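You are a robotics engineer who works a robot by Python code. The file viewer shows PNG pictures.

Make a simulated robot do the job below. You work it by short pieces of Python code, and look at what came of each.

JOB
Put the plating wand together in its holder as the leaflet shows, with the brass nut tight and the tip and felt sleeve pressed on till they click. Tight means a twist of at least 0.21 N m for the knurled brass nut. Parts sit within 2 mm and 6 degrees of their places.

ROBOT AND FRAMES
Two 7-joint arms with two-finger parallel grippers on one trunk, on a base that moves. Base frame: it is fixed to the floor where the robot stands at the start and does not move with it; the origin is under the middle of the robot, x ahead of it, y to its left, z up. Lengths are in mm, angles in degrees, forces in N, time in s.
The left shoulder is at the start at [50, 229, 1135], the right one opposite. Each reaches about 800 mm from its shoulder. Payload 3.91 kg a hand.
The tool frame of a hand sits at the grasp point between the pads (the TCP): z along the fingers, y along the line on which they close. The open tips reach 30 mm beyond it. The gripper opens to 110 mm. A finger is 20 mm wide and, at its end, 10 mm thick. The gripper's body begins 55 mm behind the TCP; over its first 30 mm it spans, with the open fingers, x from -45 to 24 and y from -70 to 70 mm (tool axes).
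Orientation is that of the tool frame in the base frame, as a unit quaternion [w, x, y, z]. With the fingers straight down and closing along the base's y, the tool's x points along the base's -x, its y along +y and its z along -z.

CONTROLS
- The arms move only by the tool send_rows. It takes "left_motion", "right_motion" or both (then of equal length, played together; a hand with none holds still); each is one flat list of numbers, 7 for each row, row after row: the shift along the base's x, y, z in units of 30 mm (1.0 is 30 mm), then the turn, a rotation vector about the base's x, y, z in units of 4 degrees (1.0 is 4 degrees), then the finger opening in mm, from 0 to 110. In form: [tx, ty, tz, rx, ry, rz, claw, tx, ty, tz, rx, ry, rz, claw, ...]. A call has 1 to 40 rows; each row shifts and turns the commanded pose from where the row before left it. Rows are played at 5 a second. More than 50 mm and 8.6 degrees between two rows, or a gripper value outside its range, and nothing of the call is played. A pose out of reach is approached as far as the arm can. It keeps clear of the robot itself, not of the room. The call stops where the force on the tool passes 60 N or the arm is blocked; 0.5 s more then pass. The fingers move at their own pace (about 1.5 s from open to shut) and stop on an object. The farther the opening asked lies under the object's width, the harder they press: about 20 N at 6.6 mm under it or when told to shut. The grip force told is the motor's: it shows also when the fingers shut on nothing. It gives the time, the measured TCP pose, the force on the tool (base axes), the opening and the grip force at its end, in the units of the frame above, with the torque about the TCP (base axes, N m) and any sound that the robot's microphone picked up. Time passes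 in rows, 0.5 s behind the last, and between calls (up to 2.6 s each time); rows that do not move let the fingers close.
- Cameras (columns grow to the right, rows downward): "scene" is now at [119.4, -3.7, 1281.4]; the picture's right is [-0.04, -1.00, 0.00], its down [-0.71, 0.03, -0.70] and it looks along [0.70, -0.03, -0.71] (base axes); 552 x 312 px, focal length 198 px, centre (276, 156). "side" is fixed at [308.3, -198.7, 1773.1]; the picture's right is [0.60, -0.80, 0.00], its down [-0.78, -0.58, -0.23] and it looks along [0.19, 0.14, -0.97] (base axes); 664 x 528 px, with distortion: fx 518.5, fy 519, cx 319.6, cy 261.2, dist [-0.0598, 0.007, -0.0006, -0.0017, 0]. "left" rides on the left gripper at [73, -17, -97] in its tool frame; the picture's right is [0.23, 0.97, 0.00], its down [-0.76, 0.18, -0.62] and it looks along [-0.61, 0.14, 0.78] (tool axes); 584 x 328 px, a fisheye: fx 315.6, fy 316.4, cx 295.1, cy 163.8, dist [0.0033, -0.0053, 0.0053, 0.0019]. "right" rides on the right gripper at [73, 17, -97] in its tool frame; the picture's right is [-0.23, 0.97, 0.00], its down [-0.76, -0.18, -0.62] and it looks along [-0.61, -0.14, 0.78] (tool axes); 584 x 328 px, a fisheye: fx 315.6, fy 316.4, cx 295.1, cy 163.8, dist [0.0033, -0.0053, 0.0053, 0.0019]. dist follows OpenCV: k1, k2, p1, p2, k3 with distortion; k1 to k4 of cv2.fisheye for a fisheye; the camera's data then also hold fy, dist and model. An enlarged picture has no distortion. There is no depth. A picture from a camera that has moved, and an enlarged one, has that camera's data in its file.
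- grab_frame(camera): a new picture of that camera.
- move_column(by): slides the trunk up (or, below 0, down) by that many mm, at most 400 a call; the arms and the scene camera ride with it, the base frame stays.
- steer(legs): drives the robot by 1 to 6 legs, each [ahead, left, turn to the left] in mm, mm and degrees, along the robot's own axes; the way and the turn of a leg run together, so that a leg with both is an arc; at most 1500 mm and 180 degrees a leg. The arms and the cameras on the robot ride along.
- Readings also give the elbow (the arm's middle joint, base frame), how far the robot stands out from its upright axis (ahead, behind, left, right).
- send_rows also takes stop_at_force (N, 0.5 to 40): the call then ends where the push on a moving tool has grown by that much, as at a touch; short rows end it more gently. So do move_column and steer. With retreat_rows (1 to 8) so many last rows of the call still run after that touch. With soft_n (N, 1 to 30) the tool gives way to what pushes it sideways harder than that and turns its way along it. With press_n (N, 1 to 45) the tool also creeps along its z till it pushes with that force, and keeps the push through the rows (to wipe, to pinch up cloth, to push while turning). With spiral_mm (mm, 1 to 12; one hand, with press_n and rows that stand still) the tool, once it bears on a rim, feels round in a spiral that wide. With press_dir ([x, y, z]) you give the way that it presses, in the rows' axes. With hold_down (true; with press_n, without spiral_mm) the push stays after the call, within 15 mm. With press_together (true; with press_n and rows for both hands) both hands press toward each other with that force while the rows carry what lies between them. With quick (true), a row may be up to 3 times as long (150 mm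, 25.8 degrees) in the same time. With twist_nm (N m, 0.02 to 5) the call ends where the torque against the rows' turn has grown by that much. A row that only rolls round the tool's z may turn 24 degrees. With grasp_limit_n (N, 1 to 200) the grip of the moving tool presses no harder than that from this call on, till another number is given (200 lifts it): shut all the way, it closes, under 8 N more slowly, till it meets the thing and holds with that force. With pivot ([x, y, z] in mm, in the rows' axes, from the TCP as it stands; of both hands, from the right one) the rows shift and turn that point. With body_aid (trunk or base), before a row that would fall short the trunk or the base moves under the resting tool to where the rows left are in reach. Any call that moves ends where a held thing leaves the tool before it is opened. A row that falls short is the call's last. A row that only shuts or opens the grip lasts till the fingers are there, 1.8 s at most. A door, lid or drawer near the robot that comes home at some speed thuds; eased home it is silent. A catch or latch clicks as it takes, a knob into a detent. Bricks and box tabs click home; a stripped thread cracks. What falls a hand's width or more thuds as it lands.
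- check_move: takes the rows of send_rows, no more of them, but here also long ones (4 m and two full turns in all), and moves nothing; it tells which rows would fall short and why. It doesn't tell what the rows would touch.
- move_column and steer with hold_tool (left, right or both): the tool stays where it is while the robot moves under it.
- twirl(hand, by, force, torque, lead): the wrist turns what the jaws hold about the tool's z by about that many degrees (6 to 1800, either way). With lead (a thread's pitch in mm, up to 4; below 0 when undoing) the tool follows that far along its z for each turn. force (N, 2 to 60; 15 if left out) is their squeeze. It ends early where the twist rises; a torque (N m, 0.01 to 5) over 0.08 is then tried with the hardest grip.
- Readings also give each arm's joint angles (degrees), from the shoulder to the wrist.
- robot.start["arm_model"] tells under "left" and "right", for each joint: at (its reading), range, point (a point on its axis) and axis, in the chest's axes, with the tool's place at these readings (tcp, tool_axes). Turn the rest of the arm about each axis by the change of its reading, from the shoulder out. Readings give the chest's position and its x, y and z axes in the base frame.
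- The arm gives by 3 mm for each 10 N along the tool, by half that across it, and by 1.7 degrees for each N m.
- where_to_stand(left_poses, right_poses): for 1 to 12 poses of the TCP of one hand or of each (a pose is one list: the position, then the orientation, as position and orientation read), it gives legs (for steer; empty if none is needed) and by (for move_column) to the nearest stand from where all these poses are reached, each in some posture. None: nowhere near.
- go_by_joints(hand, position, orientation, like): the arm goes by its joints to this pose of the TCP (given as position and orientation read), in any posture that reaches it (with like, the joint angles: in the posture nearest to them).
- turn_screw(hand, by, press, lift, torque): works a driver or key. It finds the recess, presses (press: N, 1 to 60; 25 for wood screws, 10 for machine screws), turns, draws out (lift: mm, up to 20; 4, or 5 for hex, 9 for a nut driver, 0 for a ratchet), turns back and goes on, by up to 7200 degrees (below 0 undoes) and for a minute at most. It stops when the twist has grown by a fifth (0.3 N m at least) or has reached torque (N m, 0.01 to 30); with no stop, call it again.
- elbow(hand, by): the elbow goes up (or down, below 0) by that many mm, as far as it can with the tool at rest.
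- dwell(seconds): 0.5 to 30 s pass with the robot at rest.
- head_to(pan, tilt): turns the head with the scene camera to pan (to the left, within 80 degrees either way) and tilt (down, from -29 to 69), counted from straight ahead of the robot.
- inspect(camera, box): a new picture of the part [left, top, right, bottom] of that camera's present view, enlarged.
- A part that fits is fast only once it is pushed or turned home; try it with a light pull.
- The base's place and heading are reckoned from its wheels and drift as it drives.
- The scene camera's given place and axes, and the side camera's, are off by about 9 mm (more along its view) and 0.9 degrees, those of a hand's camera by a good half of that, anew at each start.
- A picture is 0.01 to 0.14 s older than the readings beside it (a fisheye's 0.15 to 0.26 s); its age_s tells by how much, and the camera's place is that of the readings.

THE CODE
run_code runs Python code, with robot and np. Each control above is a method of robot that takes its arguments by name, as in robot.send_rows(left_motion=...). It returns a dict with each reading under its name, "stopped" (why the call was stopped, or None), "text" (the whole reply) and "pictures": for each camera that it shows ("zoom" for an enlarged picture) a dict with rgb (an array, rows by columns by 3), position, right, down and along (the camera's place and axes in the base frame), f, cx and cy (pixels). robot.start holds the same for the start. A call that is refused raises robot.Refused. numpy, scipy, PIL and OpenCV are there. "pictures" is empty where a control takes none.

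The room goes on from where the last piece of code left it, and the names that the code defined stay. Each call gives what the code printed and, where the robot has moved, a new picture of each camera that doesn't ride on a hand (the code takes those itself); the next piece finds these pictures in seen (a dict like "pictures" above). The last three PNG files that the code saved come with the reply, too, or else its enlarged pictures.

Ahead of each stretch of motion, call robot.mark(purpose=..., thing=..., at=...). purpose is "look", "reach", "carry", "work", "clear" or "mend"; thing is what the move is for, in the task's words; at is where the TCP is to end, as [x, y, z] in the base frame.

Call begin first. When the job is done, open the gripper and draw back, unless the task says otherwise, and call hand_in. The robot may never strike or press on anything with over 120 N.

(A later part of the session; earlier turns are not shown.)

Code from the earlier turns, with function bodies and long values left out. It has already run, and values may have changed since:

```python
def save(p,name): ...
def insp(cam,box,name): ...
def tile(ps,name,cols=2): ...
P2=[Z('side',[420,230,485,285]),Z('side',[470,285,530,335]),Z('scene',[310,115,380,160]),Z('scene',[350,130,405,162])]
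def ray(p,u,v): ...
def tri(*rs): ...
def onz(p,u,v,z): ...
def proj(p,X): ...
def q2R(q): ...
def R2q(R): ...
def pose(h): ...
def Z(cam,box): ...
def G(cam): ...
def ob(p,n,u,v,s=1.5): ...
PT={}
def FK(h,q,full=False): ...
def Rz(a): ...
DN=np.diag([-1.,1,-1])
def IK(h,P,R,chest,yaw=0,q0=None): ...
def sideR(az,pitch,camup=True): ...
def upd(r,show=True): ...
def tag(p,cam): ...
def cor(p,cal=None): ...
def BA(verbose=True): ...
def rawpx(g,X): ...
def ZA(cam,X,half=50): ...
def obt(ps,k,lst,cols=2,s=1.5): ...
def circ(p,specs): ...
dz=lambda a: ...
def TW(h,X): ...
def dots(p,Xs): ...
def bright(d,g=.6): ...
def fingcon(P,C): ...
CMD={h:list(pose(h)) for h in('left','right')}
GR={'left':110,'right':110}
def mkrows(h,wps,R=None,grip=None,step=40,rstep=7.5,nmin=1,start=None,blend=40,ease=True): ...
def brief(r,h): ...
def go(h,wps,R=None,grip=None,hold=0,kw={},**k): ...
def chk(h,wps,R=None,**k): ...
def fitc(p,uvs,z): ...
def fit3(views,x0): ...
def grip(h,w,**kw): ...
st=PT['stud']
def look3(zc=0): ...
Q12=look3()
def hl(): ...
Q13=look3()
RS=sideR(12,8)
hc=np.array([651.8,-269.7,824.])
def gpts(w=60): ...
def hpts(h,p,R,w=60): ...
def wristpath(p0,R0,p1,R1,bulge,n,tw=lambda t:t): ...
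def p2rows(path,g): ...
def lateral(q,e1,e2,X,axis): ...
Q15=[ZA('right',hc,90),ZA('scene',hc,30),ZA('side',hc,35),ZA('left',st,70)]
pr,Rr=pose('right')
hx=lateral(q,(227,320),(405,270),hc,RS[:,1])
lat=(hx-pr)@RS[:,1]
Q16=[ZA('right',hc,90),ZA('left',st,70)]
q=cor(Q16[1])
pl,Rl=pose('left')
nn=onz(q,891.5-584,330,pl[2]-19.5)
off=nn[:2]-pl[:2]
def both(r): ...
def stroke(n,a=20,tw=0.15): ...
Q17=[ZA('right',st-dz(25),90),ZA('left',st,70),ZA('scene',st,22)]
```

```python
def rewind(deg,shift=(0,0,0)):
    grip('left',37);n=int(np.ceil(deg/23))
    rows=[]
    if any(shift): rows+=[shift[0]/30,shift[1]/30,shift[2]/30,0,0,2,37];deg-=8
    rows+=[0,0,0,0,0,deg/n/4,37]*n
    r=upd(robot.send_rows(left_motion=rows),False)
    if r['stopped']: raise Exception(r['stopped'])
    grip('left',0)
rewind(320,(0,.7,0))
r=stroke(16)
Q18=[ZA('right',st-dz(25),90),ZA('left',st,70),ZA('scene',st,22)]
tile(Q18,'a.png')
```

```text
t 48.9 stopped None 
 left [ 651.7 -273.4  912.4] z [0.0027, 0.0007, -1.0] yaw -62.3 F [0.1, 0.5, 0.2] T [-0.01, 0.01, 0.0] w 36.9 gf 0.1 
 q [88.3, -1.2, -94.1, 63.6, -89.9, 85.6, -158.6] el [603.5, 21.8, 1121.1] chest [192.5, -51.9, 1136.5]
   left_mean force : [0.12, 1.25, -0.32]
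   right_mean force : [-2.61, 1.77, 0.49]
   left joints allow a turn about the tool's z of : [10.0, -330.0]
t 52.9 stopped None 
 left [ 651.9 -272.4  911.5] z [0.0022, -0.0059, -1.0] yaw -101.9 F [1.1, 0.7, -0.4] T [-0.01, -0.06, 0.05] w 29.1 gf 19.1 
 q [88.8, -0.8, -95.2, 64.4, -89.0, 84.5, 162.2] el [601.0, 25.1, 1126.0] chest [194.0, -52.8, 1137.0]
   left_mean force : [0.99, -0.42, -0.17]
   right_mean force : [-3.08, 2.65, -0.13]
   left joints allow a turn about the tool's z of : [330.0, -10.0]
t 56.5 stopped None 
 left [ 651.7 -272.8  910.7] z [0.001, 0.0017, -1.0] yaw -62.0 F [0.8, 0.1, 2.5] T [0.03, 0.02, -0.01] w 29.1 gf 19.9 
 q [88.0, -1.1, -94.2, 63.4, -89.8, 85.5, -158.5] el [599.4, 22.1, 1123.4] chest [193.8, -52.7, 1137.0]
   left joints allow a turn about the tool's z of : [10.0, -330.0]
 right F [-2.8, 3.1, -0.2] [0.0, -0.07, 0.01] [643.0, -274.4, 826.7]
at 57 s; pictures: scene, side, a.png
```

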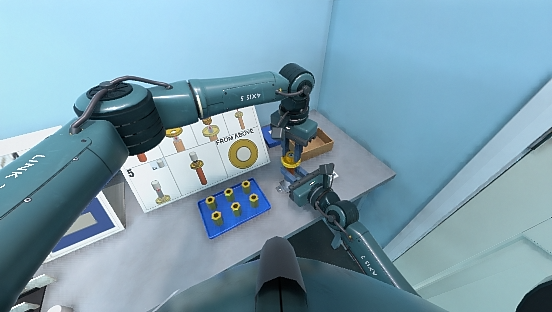

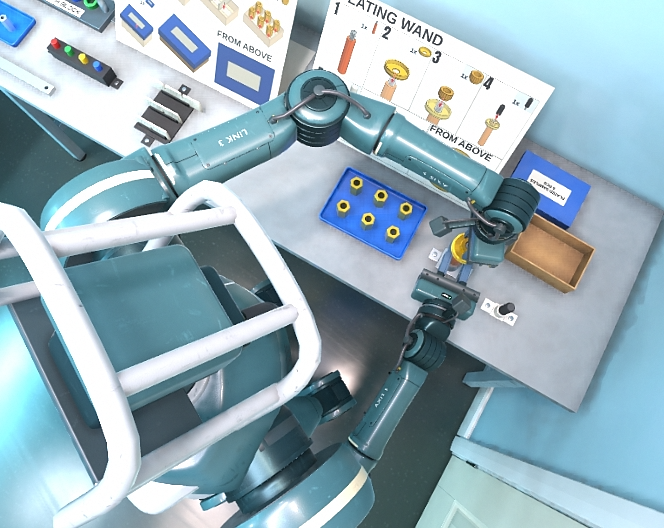

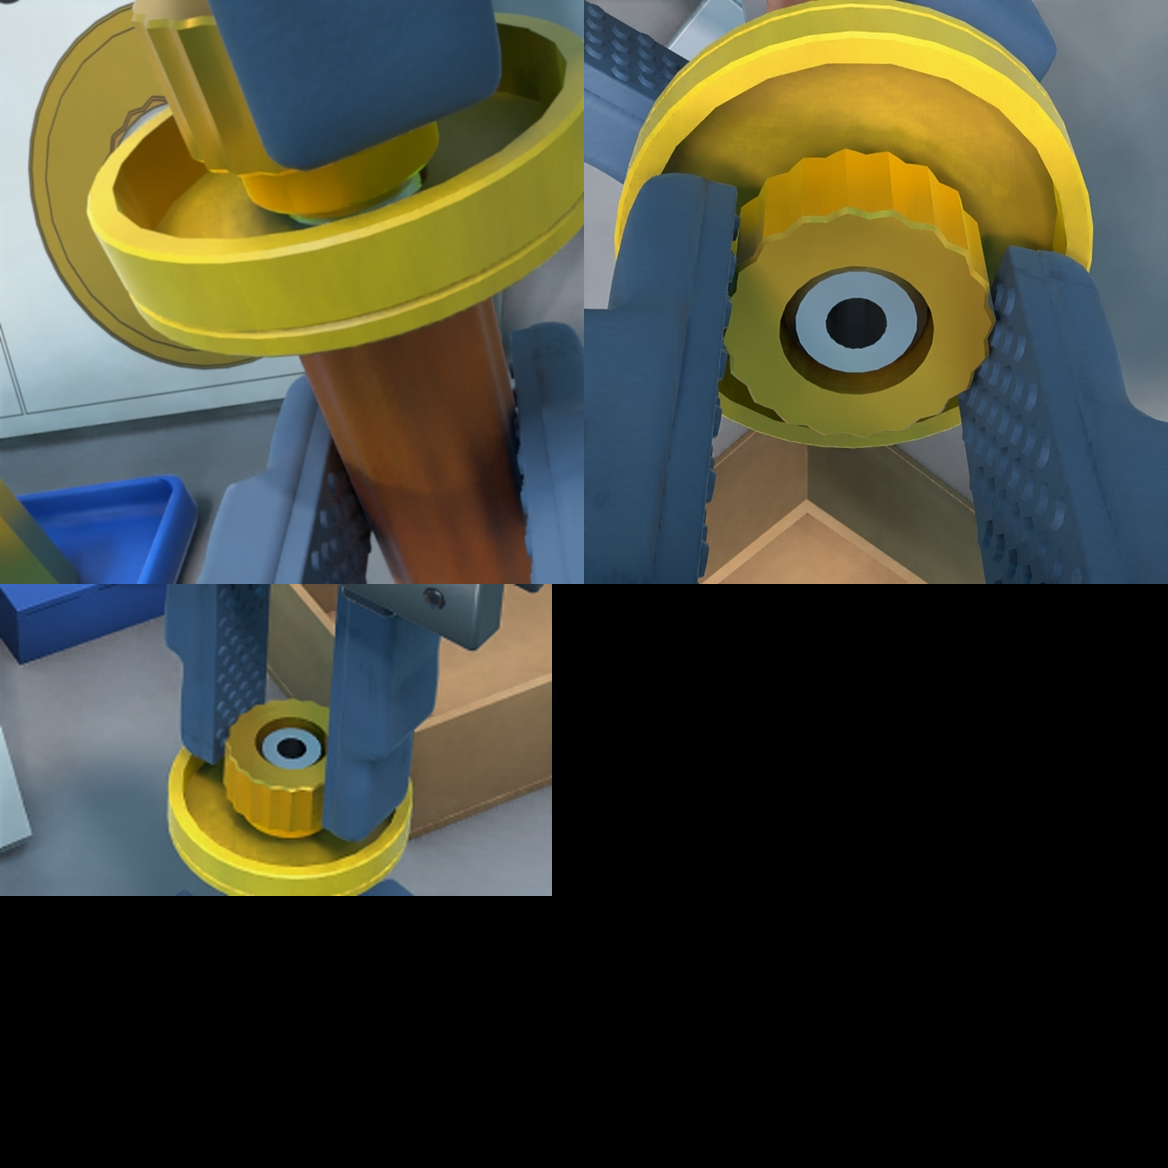

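```python
rewind(320)
r=stroke(26,12.3,0.14)
Q19=[ZA('right',st-dz(25),90),ZA('left',st,70),ZA('scene',st,22)]
tile(Q19,'a.png')
```

```text
t 57.1 stopped None 
 left [ 653.5 -272.1  910. ] z [-0.0007, 0.0027, -1.0] yaw -62.1 F [0.4, 0.2, 0.8] T [-0.01, -0.03, 0.03] w 37.2 gf 0.0 
 q [87.9, -1.1, -94.3, 63.5, -89.9, 85.4, -158.4] el [599.6, 21.4, 1125.1] chest [193.9, -52.8, 1137.0]
   left_mean force : [0.76, -0.26, 0.99]
   right_mean force : [-2.58, 2.34, 0.11]
   left joints allow a turn about the tool's z of : [10.0, -330.0]
t 60.9 stopped None 
 left [ 651.4 -272.3  910.3] z [0.0016, 0.0013, -1.0] yaw -102.0 F [-0.6, -0.8, 0.0] T [-0.02, -0.05, 0.01] w 28.8 gf 19.9 
 q [87.9, -1.0, -94.2, 63.8, -90.2, 85.4, 161.8] el [602.2, 25.4, 1125.3] chest [193.9, -52.8, 1137.0]
   left_mean force : [0.36, -0.33, 0.2]
   right_mean force : [-2.94, 2.22, 0.31]
   left joints allow a turn about the tool's z of : [330.0, -10.0]
t 66.6 stopped None 
 left [ 652.5 -272.5  908.1] z [-0.0014, 0.0055, -1.0] yaw -61.8 F [1.9, 0.5, 3.0] T [0.13, -0.05, 0.04] w 28.5 gf 20.4 
 q [87.8, -1.3, -94.3, 63.1, -90.0, 85.6, -158.2] el [596.3, 20.7, 1121.3] chest [193.8, -52.7, 1137.0]
   left joints allow a turn about the tool's z of : [10.0, -330.0]
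 right F [-3.0, 2.8, -0.4] [0.01, -0.08, 0.01] [642.9, -274.5, 826.7]
at 67 s; pictures: scene, side, a.png
```

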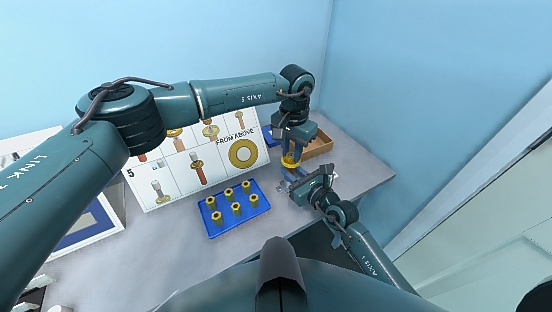

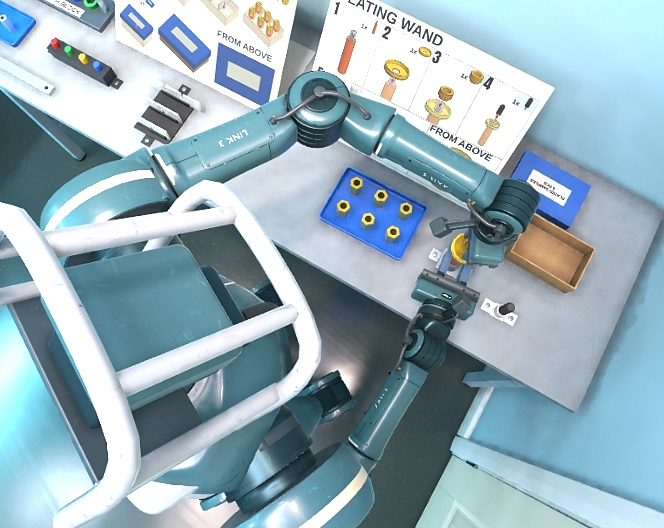

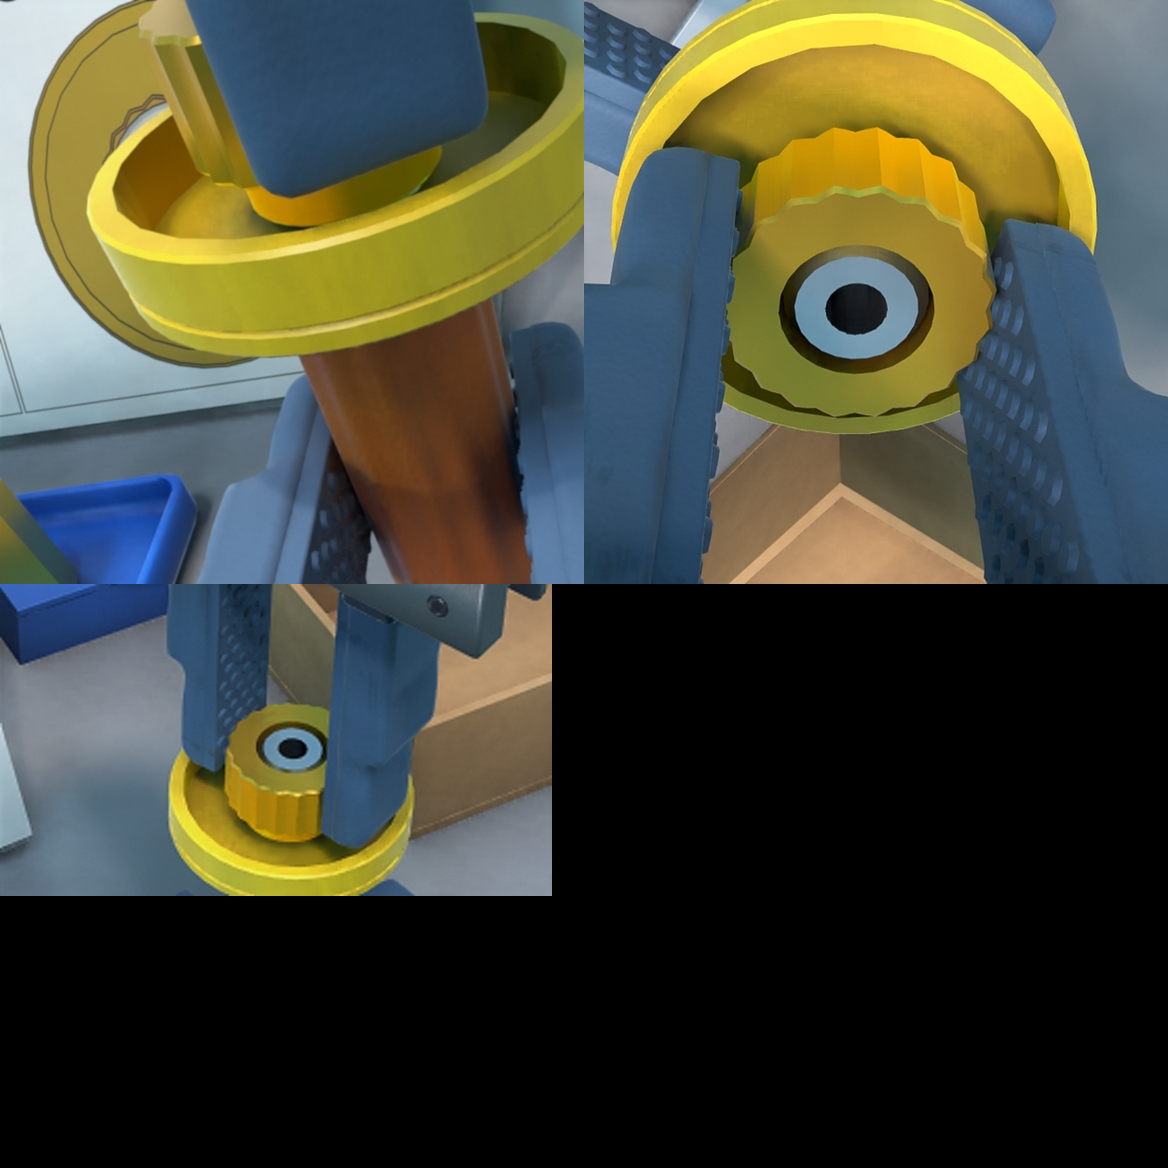

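```python
rewind(320,(0.2,0,.8))
r=stroke(38,8.4,0.14)
Q20=[ZA('right',st-dz(25),90),ZA('left',st,70),ZA('scene',st,22)]
tile(Q20,'a.png')
```

```text
t 67.3 stopped None 
 left [ 652.3 -272.2  906.1] z [-0.0031, 0.0065, -1.0] yaw -61.8 F [-0.2, -0.4, -0.3] T [0.03, -0.04, -0.01] w 36.3 gf 0.1 
 q [87.7, -1.3, -94.3, 63.2, -90.1, 85.4, -158.4] el [596.3, 20.7, 1121.3] chest [193.9, -52.8, 1137.0]
   left_mean force : [-0.03, -0.12, 0.75]
   right_mean force : [-3.0, 2.24, -0.03]
   left joints allow a turn about the tool's z of : [10.0, -330.0]
t 71.3 stopped None 
 left [ 652.5 -272.5  908. ] z [0.0022, -0.0059, -1.0] yaw -101.8 F [0.3, 0.2, 0.5] T [0.02, -0.03, 0.04] w 28.8 gf 19.5 
 q [88.2, -0.9, -95.3, 64.0, -89.5, 84.3, 162.2] el [602.6, 24.8, 1127.2] chest [193.2, -54.4, 1137.5]
   left_mean force : [0.12, -0.41, -0.19]
   right_mean force : [-3.19, 2.95, 0.19]
   left joints allow a turn about the tool's z of : [330.0, -10.0]
t 80.1 stopped None 
 left [ 652.8 -272.5  908. ] z [0.0027, 0.0007, -1.0] yaw -61.1 F [1.9, -1.6, 0.5] T [-0.08, -0.02, -0.05] w 29.2 gf 20.3 
 q [87.8, -1.1, -94.6, 63.6, -90.0, 85.0, -157.3] el [601.2, 21.9, 1124.3] chest [193.4, -54.5, 1137.5]
   left joints allow a turn about the tool's z of : [10.0, -330.0]
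 right F [-3.6, 2.6, 0.7] [0.03, -0.08, 0.05] [642.5, -273.8, 827.1]
at 80 s; pictures: scene, side, a.png
```

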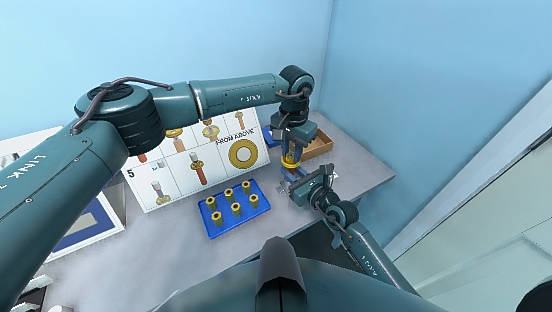

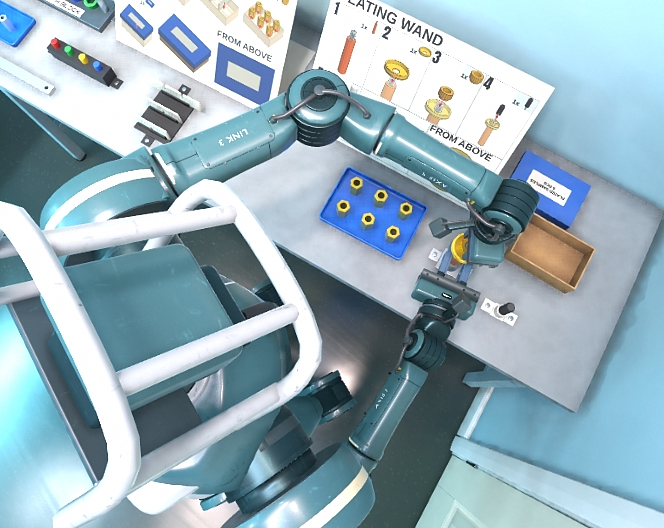

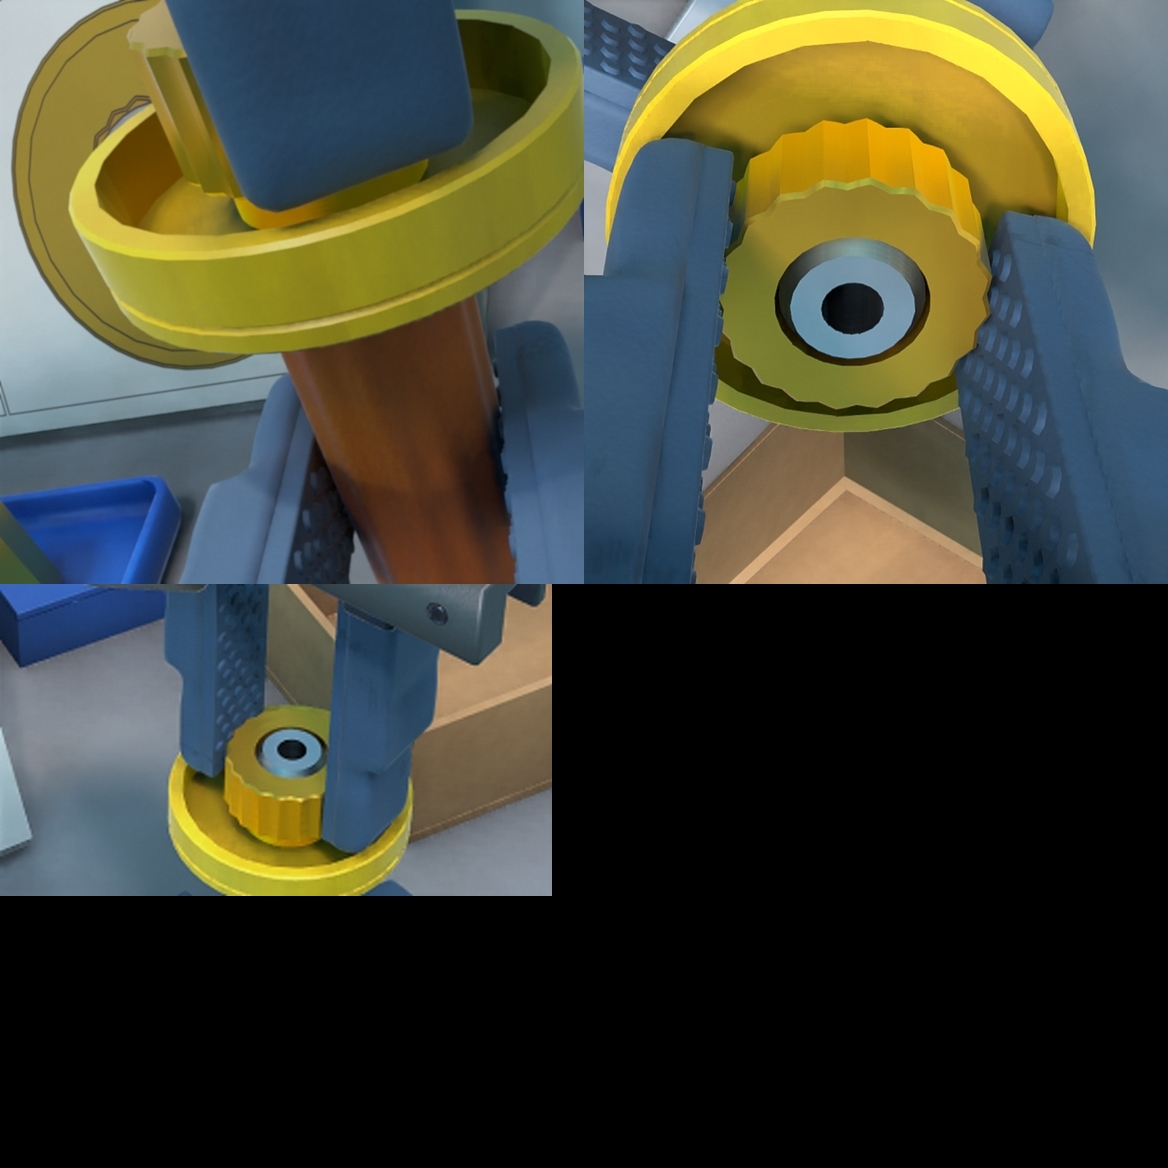

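```python
rewind(280,(0,0,1.3))
r=stroke(33,8.4,0.14)
Q20=[ZA('right',st-dz(25),90),ZA('left',st,70),ZA('scene',st,22)]
tile(Q20,'a.png')
```

```text
t 81.3 stopped None 
 left [ 652.6 -272.3  908.2] z [0.001, 0.0017, -1.0] yaw -61.1 F [0.8, -0.2, -0.5] T [0.01, 0.0, 0.05] w 37.0 gf 0.2 
 q [87.8, -1.1, -94.6, 63.6, -90.0, 85.0, -157.4] el [601.2, 21.9, 1124.3] chest [193.2, -54.4, 1137.5]
   left_mean force : [0.21, -0.15, -0.5]
   right_mean force : [-2.5, 2.81, 0.47]
   left joints allow a turn about the tool's z of : [10.0, -330.0]
t 85.1 stopped None 
 left [ 651.4 -272.5  908.4] z [0.0044, -0.0005, -1.0] yaw -140.8 F [0.1, -1.1, 0.8] T [0.0, -0.02, 0.03] w 28.5 gf 19.7 
 q [87.7, -1.0, -94.4, 64.0, -90.4, 85.1, 123.3] el [600.0, 23.5, 1124.8] chest [193.2, -54.4, 1137.5]
   left_mean force : [-0.13, -0.03, -0.2]
   right_mean force : [-2.32, 2.76, -0.38]
   left joints allow a turn about the tool's z of : [290.0, -50.0]
t 87.0 stopped stopped in row 8 (left hand): the torque grew by the amount asked; the commanded pose is now the measured one 
 left [ 651.7 -271.8  909.7] z [-0.0016, 0.0042, -1.0] yaw 169.4 F [-0.4, 1.8, -0.1] T [0.06, 0.03, -0.12] w 28.4 gf 19.6 
 q [87.7, -1.1, -94.3, 63.4, -90.1, 85.4, 73.1] el [598.4, 21.8, 1125.4] chest [193.4, -54.5, 1137.5]
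   left joints allow a turn about the tool's z of : [240.0, -100.0]
   stopped in row 8 (left hand) : the torque grew by the amount asked; the commanded pose is now the measured one
 right F [0.6, 0.9, 0.2] [0.01, -0.01, 0.13] [643.0, -272.8, 824.9]
at 87 s; pictures: scene, side, a.png
```

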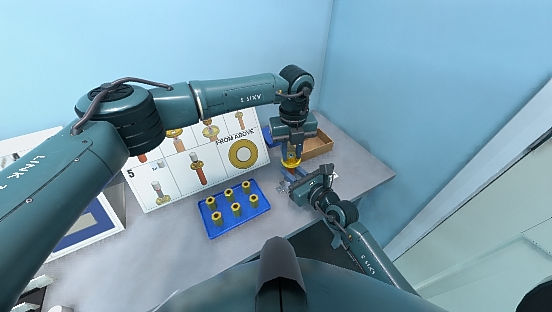

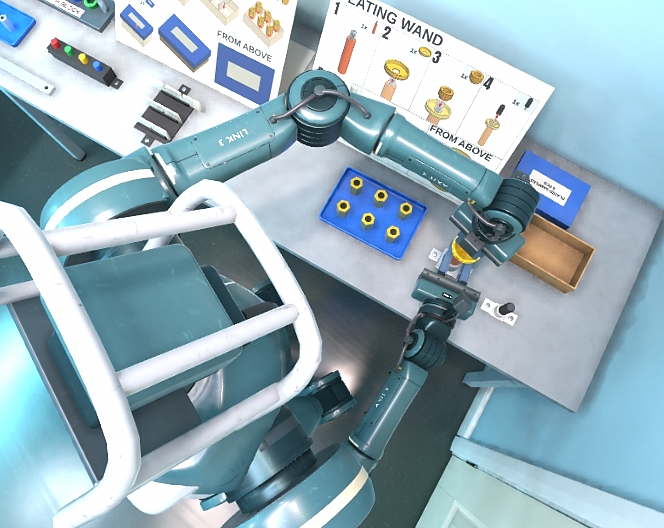

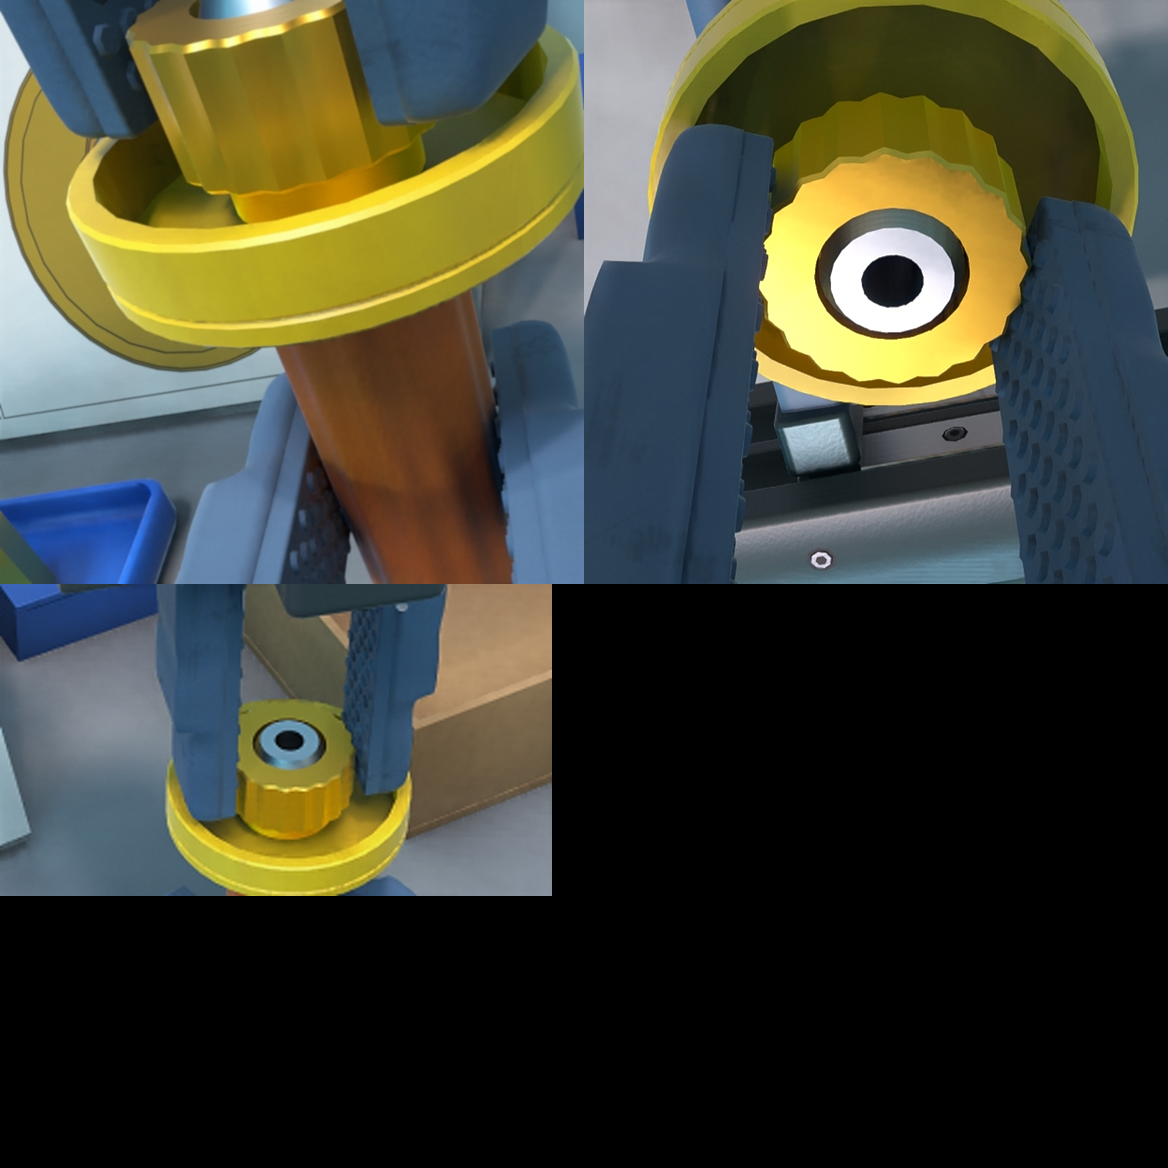

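```python
r=upd(robot.send_rows(left_motion=[0,0,0,0,0,-1.2/4,0]*20,twist_nm=0.43),False);both(r);CMD['left']=list(pose('left'))
Q21=[ZA('right',st-dz(25),90),ZA('left',st,70),ZA('scene',st,22)]
tile(Q21,'a.png')
```

```text
t 94.1 stopped None 
 left [ 651.8 -271.5  909.7] z [0.0017, 0.0057, -1.0] yaw 146.4 F [1.3, 0.2, -0.4] T [-0.01, 0.03, 0.32] w 28.7 gf 20.1 
 q [87.7, -1.1, -94.3, 63.4, -90.1, 85.4, 49.9] el [598.4, 21.8, 1125.4] chest [193.4, -54.4, 1137.5]
   left joints allow a turn about the tool's z of : [220.0, -120.0]
 right F [0.7, 1.7, 0.3] [0.17, -0.06, -0.34] [643.1, -272.6, 824.8]
at 94 s; pictures: scene, side, a.png
```

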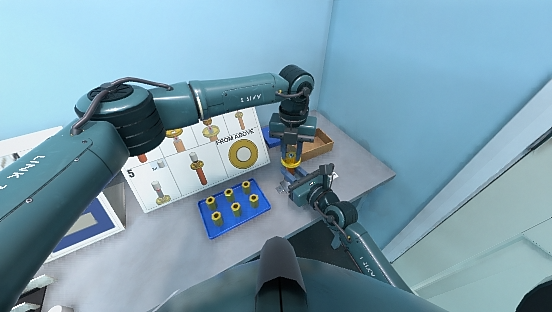

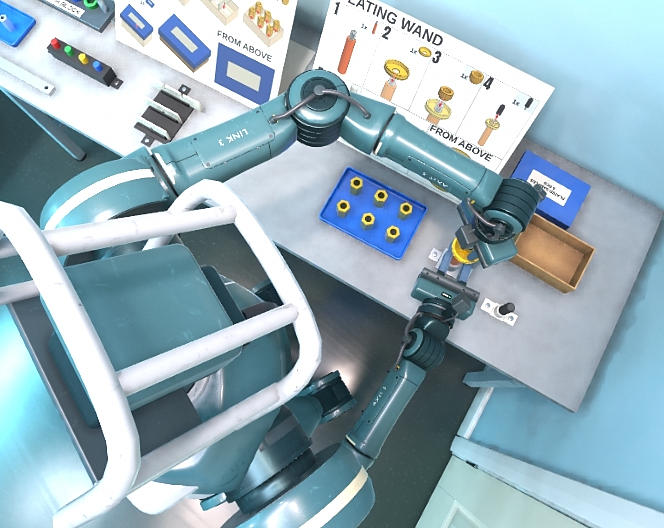

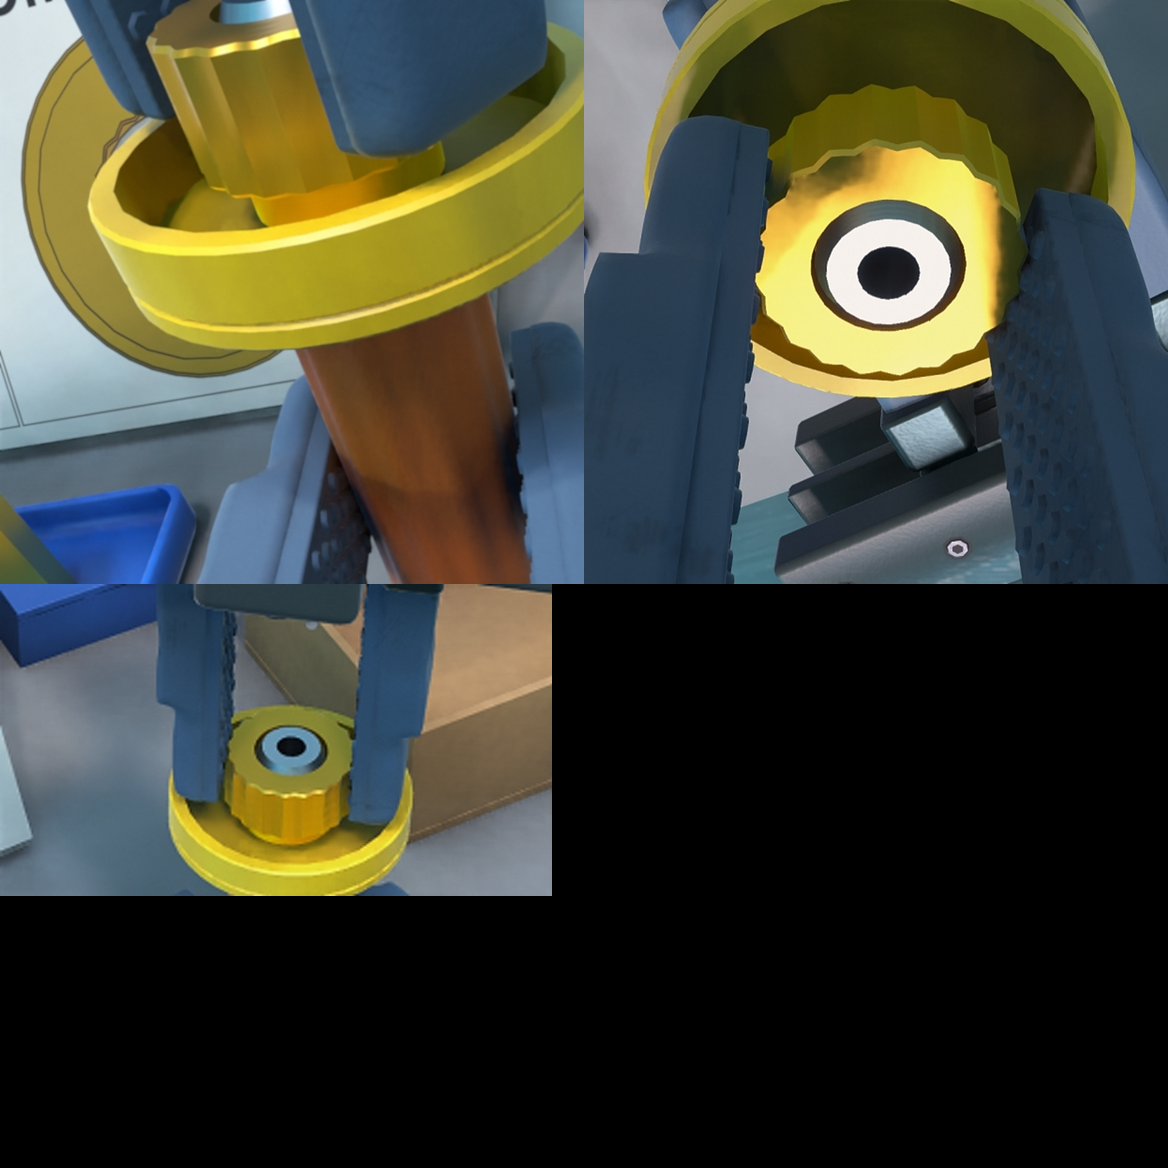

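```python
def two(rl,rr,hold=1,**kw):
    n=max(len(rl),len(rr))//7+hold
    rl=rl+[0,0,0,0,0,0,rl[-1]]*(n-len(rl)//7);rr=rr+[0,0,0,0,0,0,rr[-1]]*(n-len(rr)//7)
    t=robot.check_move(left_motion=rl,right_motion=rr)['text'];print(t)
    if 'every row is in reach' not in t: raise Exception('reach')
    r=upd(robot.send_rows(left_motion=rl,right_motion=rr,**kw),False);GR['left']=rl[-1];GR['right']=rr[-1];brief(r,'left');brief(r,'right');return r
tp=PT['tip'].copy();sl=PT['sl'].copy()
RT=sideR(3,15);tg=np.array([tp[0],tp[1]-2,798.]);preT=tg-RT[:,2]*58
RLs=Rz(240)@DN
CMD['right']=list(pose('right'));CMD['left']=list(pose('left'))
pl=CMD['left'][0]
rr=mkrows('right',[[580,-286,834],[560,-360,822],preT],RT,grip=42,step=22,blend=30)
rl=mkrows('left',[[pl[0],pl[1],975],[sl[0]+10,sl[1]-40,910],[sl[0],sl[1],830]],RLs,grip=42,blend=45)
print(robot.check_move(right_motion=rr+mkrows('right',[tg-RT[:,2]*10,tg-RT[:,2]*10+dz(150),[643,-272,950],[643,-272,915]],grip=42,start=[preT,RT],step=50,ease=False,blend=5))['text'])
robot.mark(purpose='clear',thing='brass nut and handle',at=[float(pl[0]),float(pl[1]),975])
r=upd(robot.send_rows(left_motion=[0,0,0,0,0,0,42],right_motion=[0,0,0,0,0,0,42]),False)
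print(r['left_gripper_width'],r['right_gripper_width'])
robot.mark(purpose='reach',thing='black tip (right hand) and felt sleeve (left hand)',at=[float(v) for v in tg-RT[:,2]*10])
r=two(rl,rr);CMD['right']=[preT,RT];CMD['left']=[np.array([sl[0],sl[1],830]),RLs]
Q22=[ZA('right',tg,80),ZA('left',sl,60),ZA('scene',tg,35),ZA('scene',st-dz(50),35),ZA('side',tg,35),ZA('side',st-dz(30),30)]
tile(Q22,'a.png')
```

```text
right hand would fall short: row 19, 20 (row 19: the arm would meet the robot's body; short by 38.0 mm and 0.0 degrees; another posture of the arm reaches the last pose; with body_aid the robot looks for a place from which the rows are in reach)
41.5 42.2
every row is in reach
t 100.1 stopped None 
 left [527.5 314.5 827.8] z [0.0082, -0.0023, -1.0] yaw -120.8 F [0.3, 0.1, -1.3] T [0.01, -0.01, -0.01] w 41.5 gf 0.1 
 q [83.9, 116.3, -113.7, 129.7, -107.6, 65.8, 94.7] el [294.8, 459.7, 1142.6] chest [194.4, -53.5, 1140.1]
   left joints allow a turn about the tool's z of : [270.0, -80.0]
   right joints allow a turn about the tool's z of : [80.0, -180.0]
t 100.1 stopped None 
 right [ 571.7 -410.6  813.9] z [0.9631, 0.0602, -0.2624] yaw -175.8 F [0.5, -0.1, 0.3] T [0.01, 0.0, 0.03] w 42.2 gf 0.0 
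 q [-12.1, 22.4, -5.6, 110.7, -133.7, 22.6, -26.7] el [91.5, -385.5, 856.4] chest [194.4, -53.5, 1140.1]
   left joints allow a turn about the tool's z of : [270.0, -80.0]
   right joints allow a turn about the tool's z of : [80.0, -180.0]
at 100 s; pictures: scene, side, a.png
```

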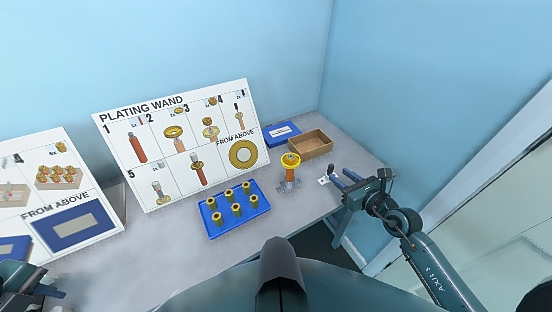

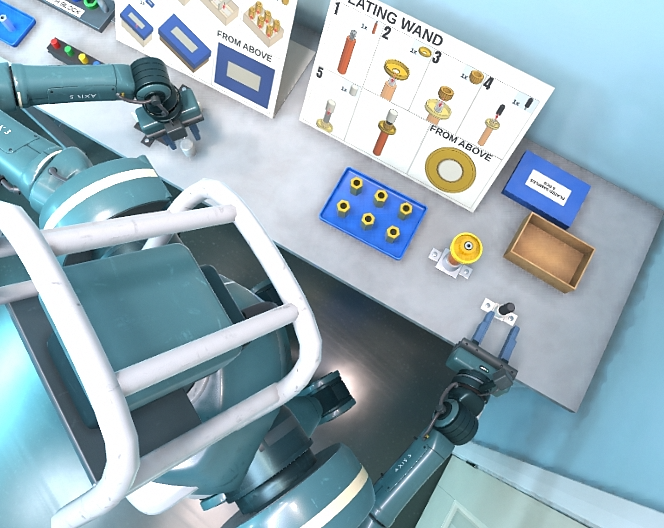

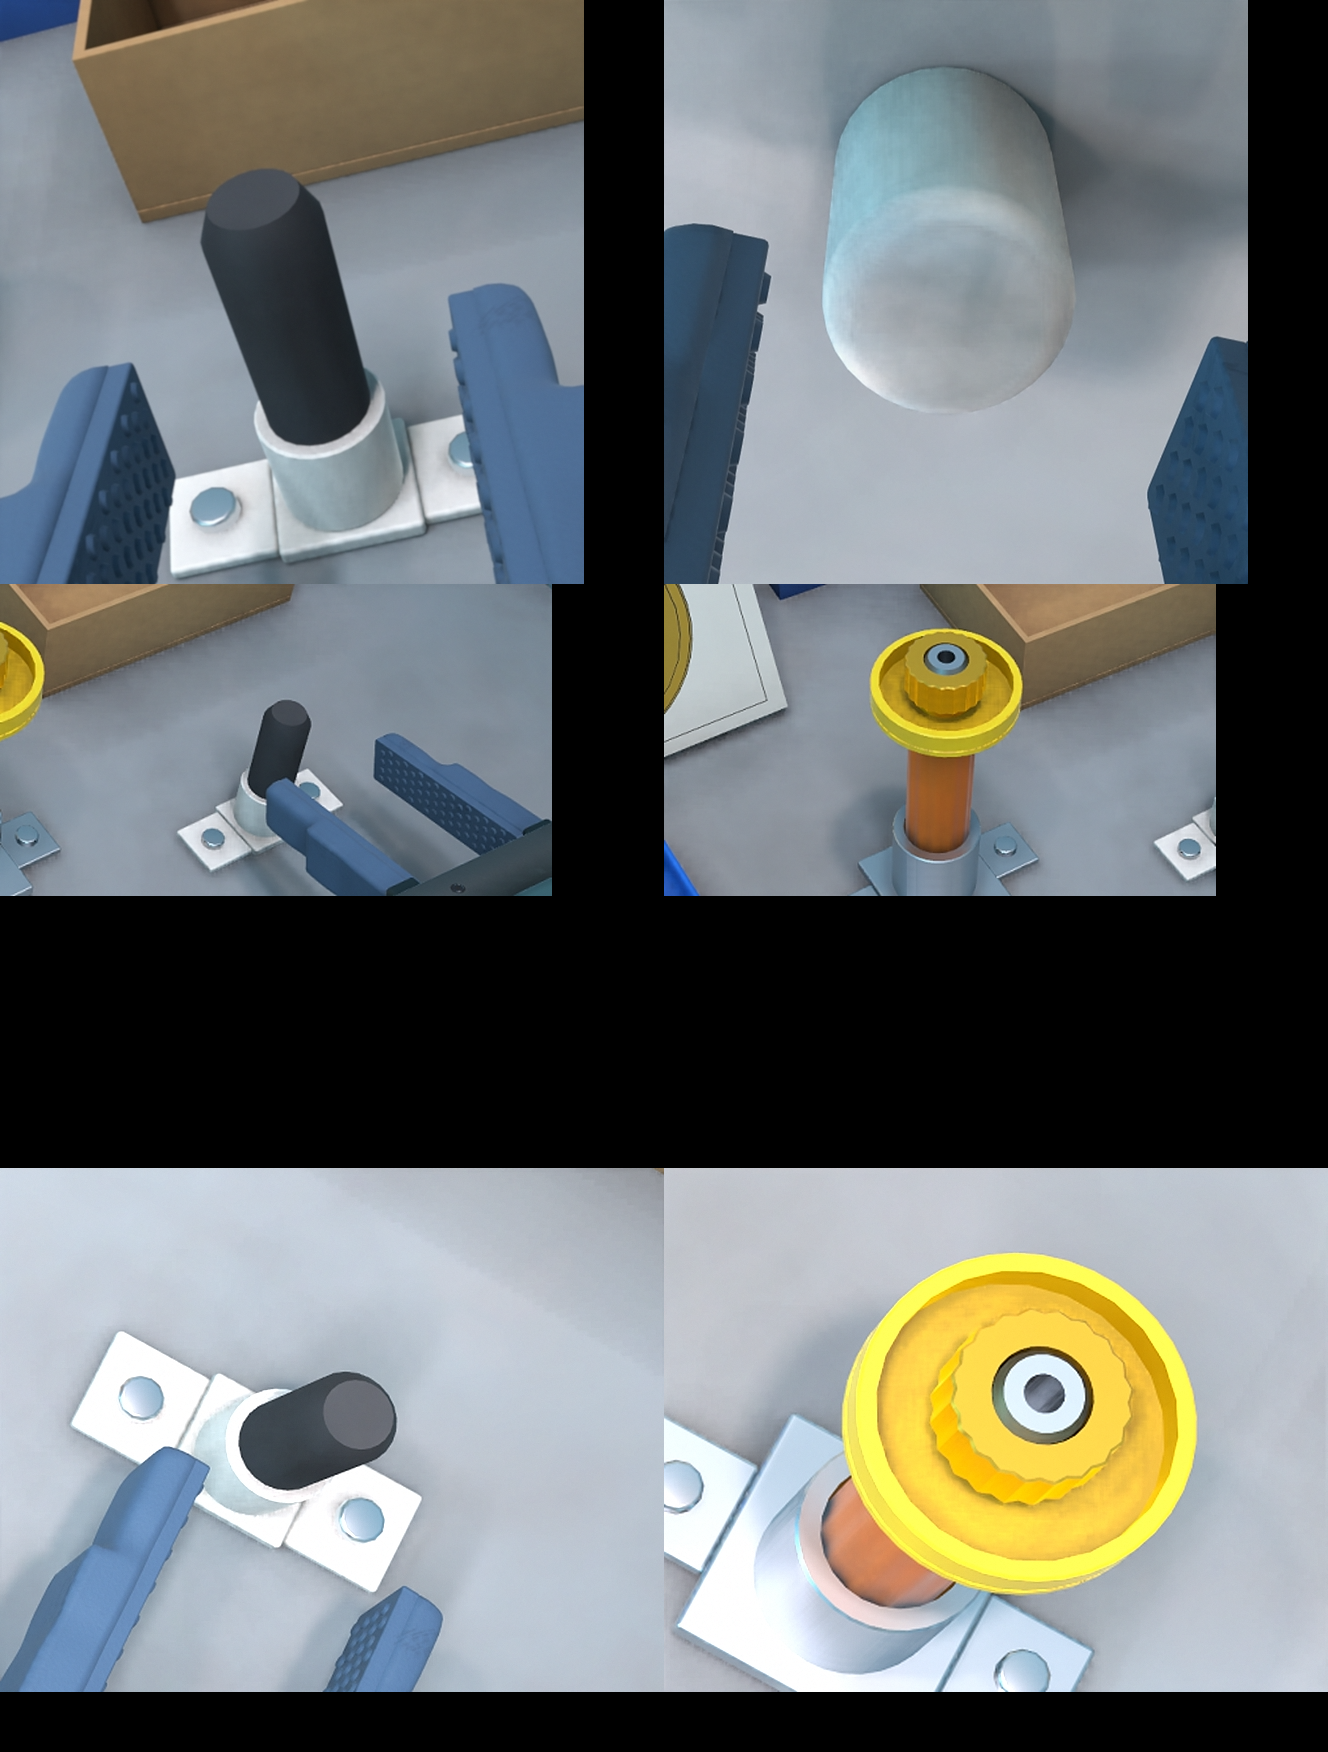

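```python
cs=[cor(p) for p in Q22]
print('tip R',onz(cs[0],254,198.5,tp[2]),'scene',onz(cs[2],287.5,713-584,tp[2]),'side',onz(cs[4],358,1415-1168,tp[2]),tp)
print('s3 R',onz(cs[0],212,506,PT['s3'][2]),'scene',onz(cs[2],212,837-584,PT['s3'][2]),PT['s3'])
print('stud scene',onz(cs[3],946-664,657-584,st[2]),'side',onz(cs[5],1044-664,1393-1168,st[2]),'side0',onz(cor(P2[0]),486,147,st[2]))
print('sl top',fitc(Q22[1],[(u-664,v) for u,v in[(823,300),(835,350),(880,396),(950,413),(1020,392),(1062,345),(1075,298)]],sl[2]-2))
print('sl bot',fitc(Q22[1],[(u-664,v) for u,v in[(836,160),(850,118),(890,79),(945,66),(1000,82),(1038,118),(1051,150)]],751))
pr=pose('right')[0]
for az in(12,18,25):
    a=mkrows('right',[tg-RT[:,2]*10,tg-RT[:,2]*10+dz(60)],blend=1,ease=False)
    R2=sideR(az,15);e=np.array([652,-273,912])-R2[:,2]*10
    b=mkrows('right',[tg-RT[:,2]*10+dz(160),e+dz(45)],R2,start=[tg-RT[:,2]*10+dz(60),RT])+mkrows('right',[e,e-R2[:,2]*70],start=[e+dz(45),R2],blend=1,step=15)
    print(az,robot.check_move(right_motion=a+b)['text'])
```

```text
tip R [ 629.95 -404.87  819.43] scene [ 627.01 -403.29  819.43] side [ 627.33 -404.16  819.43] [ 627.75 -404.25  819.43]
s3 R [ 624.76 -379.04  756.24] scene [ 623.54 -376.91  756.24] [ 623.81 -377.96  756.24]
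stud scene [ 649.93 -269.34  890.58] side [ 651.49 -269.6   890.58] side0 [ 651.89 -269.63  890.58]
sl top (array([524.93, 313.16,  26.81]), np.float64(0.14))
sl bot (array([525.3 , 314.33,  26.66]), np.float64(0.14))
12 every row is in reach
18 every row is in reach
25 every row is in reach
at 100 s; pictures: scene, side
```

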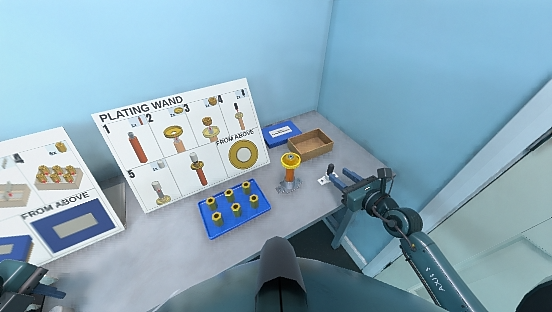

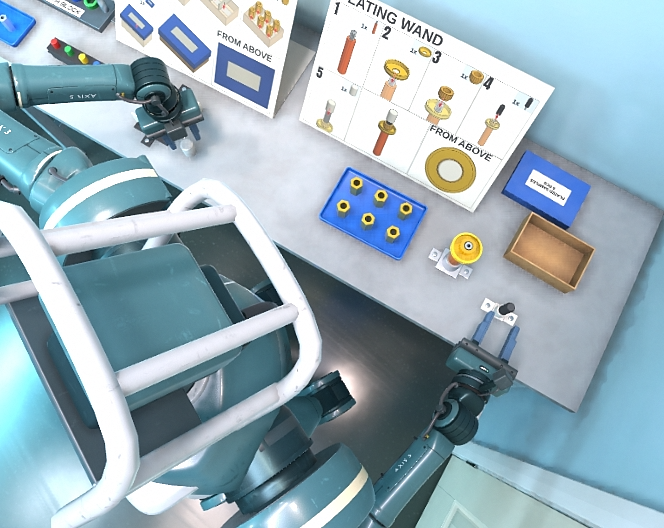

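```python
CMD['right']=list(pose('right'));CMD['left']=list(pose('left'));print(CMD['right'][1][:,1].round(4).tolist())
tg=np.array([629.3,-405,798.]);gR=tg-RT[:,2]*10;gL=np.array([525.1,313.6,788.])
robot.mark(purpose='reach',thing='black tip (right hand) and felt sleeve (left hand)',at=[float(v) for v in gR])
r=two(mkrows('left',[[gL[0],gL[1],818],gL],RLs,step=13,blend=5),mkrows('right',[gR],RT,step=15))
CMD['right']=[gR,RT];CMD['left']=[gL,RLs]
Q23=[ZA('right',tg,80),ZA('left',sl,80),ZA('scene',tg,25),ZA('side',tg,30)]
tile(Q23,'a.png')
```

```text
[0.0631, -0.998, 0.003]
every row is in reach
t 101.6 stopped None 
 left [526.5 312.5 789. ] z [-0.0035, -0.002, -1.0] yaw -119.8 F [0.0, 0.1, -0.6] T [0.0, 0.0, -0.02] w 41.5 gf 0.0 
 q [83.5, 111.8, -121.4, 126.2, -112.2, 59.1, 99.1] el [316.2, 457.6, 1139.4] chest [193.5, -54.1, 1139.0]
   left joints allow a turn about the tool's z of : [270.0, -90.0]
   right joints allow a turn about the tool's z of : [60.0, -180.0]
t 101.6 stopped None 
 right [ 621.3 -405.4  800. ] z [0.9633, 0.0574, -0.2624] yaw -175.8 F [-0.1, -0.1, 0.6] T [0.02, 0.01, 0.0] w 42.2 gf 0.1 
 q [-3.4, 17.5, -8.7, 101.7, -136.3, 22.8, -28.0] el [137.2, -373.1, 841.0] chest [193.5, -54.1, 1139.0]
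   left joints allow a turn about the tool's z of : [270.0, -90.0]
   right joints allow a turn about the tool's z of : [60.0, -180.0]
at 102 s; pictures: scene, side, a.png
```

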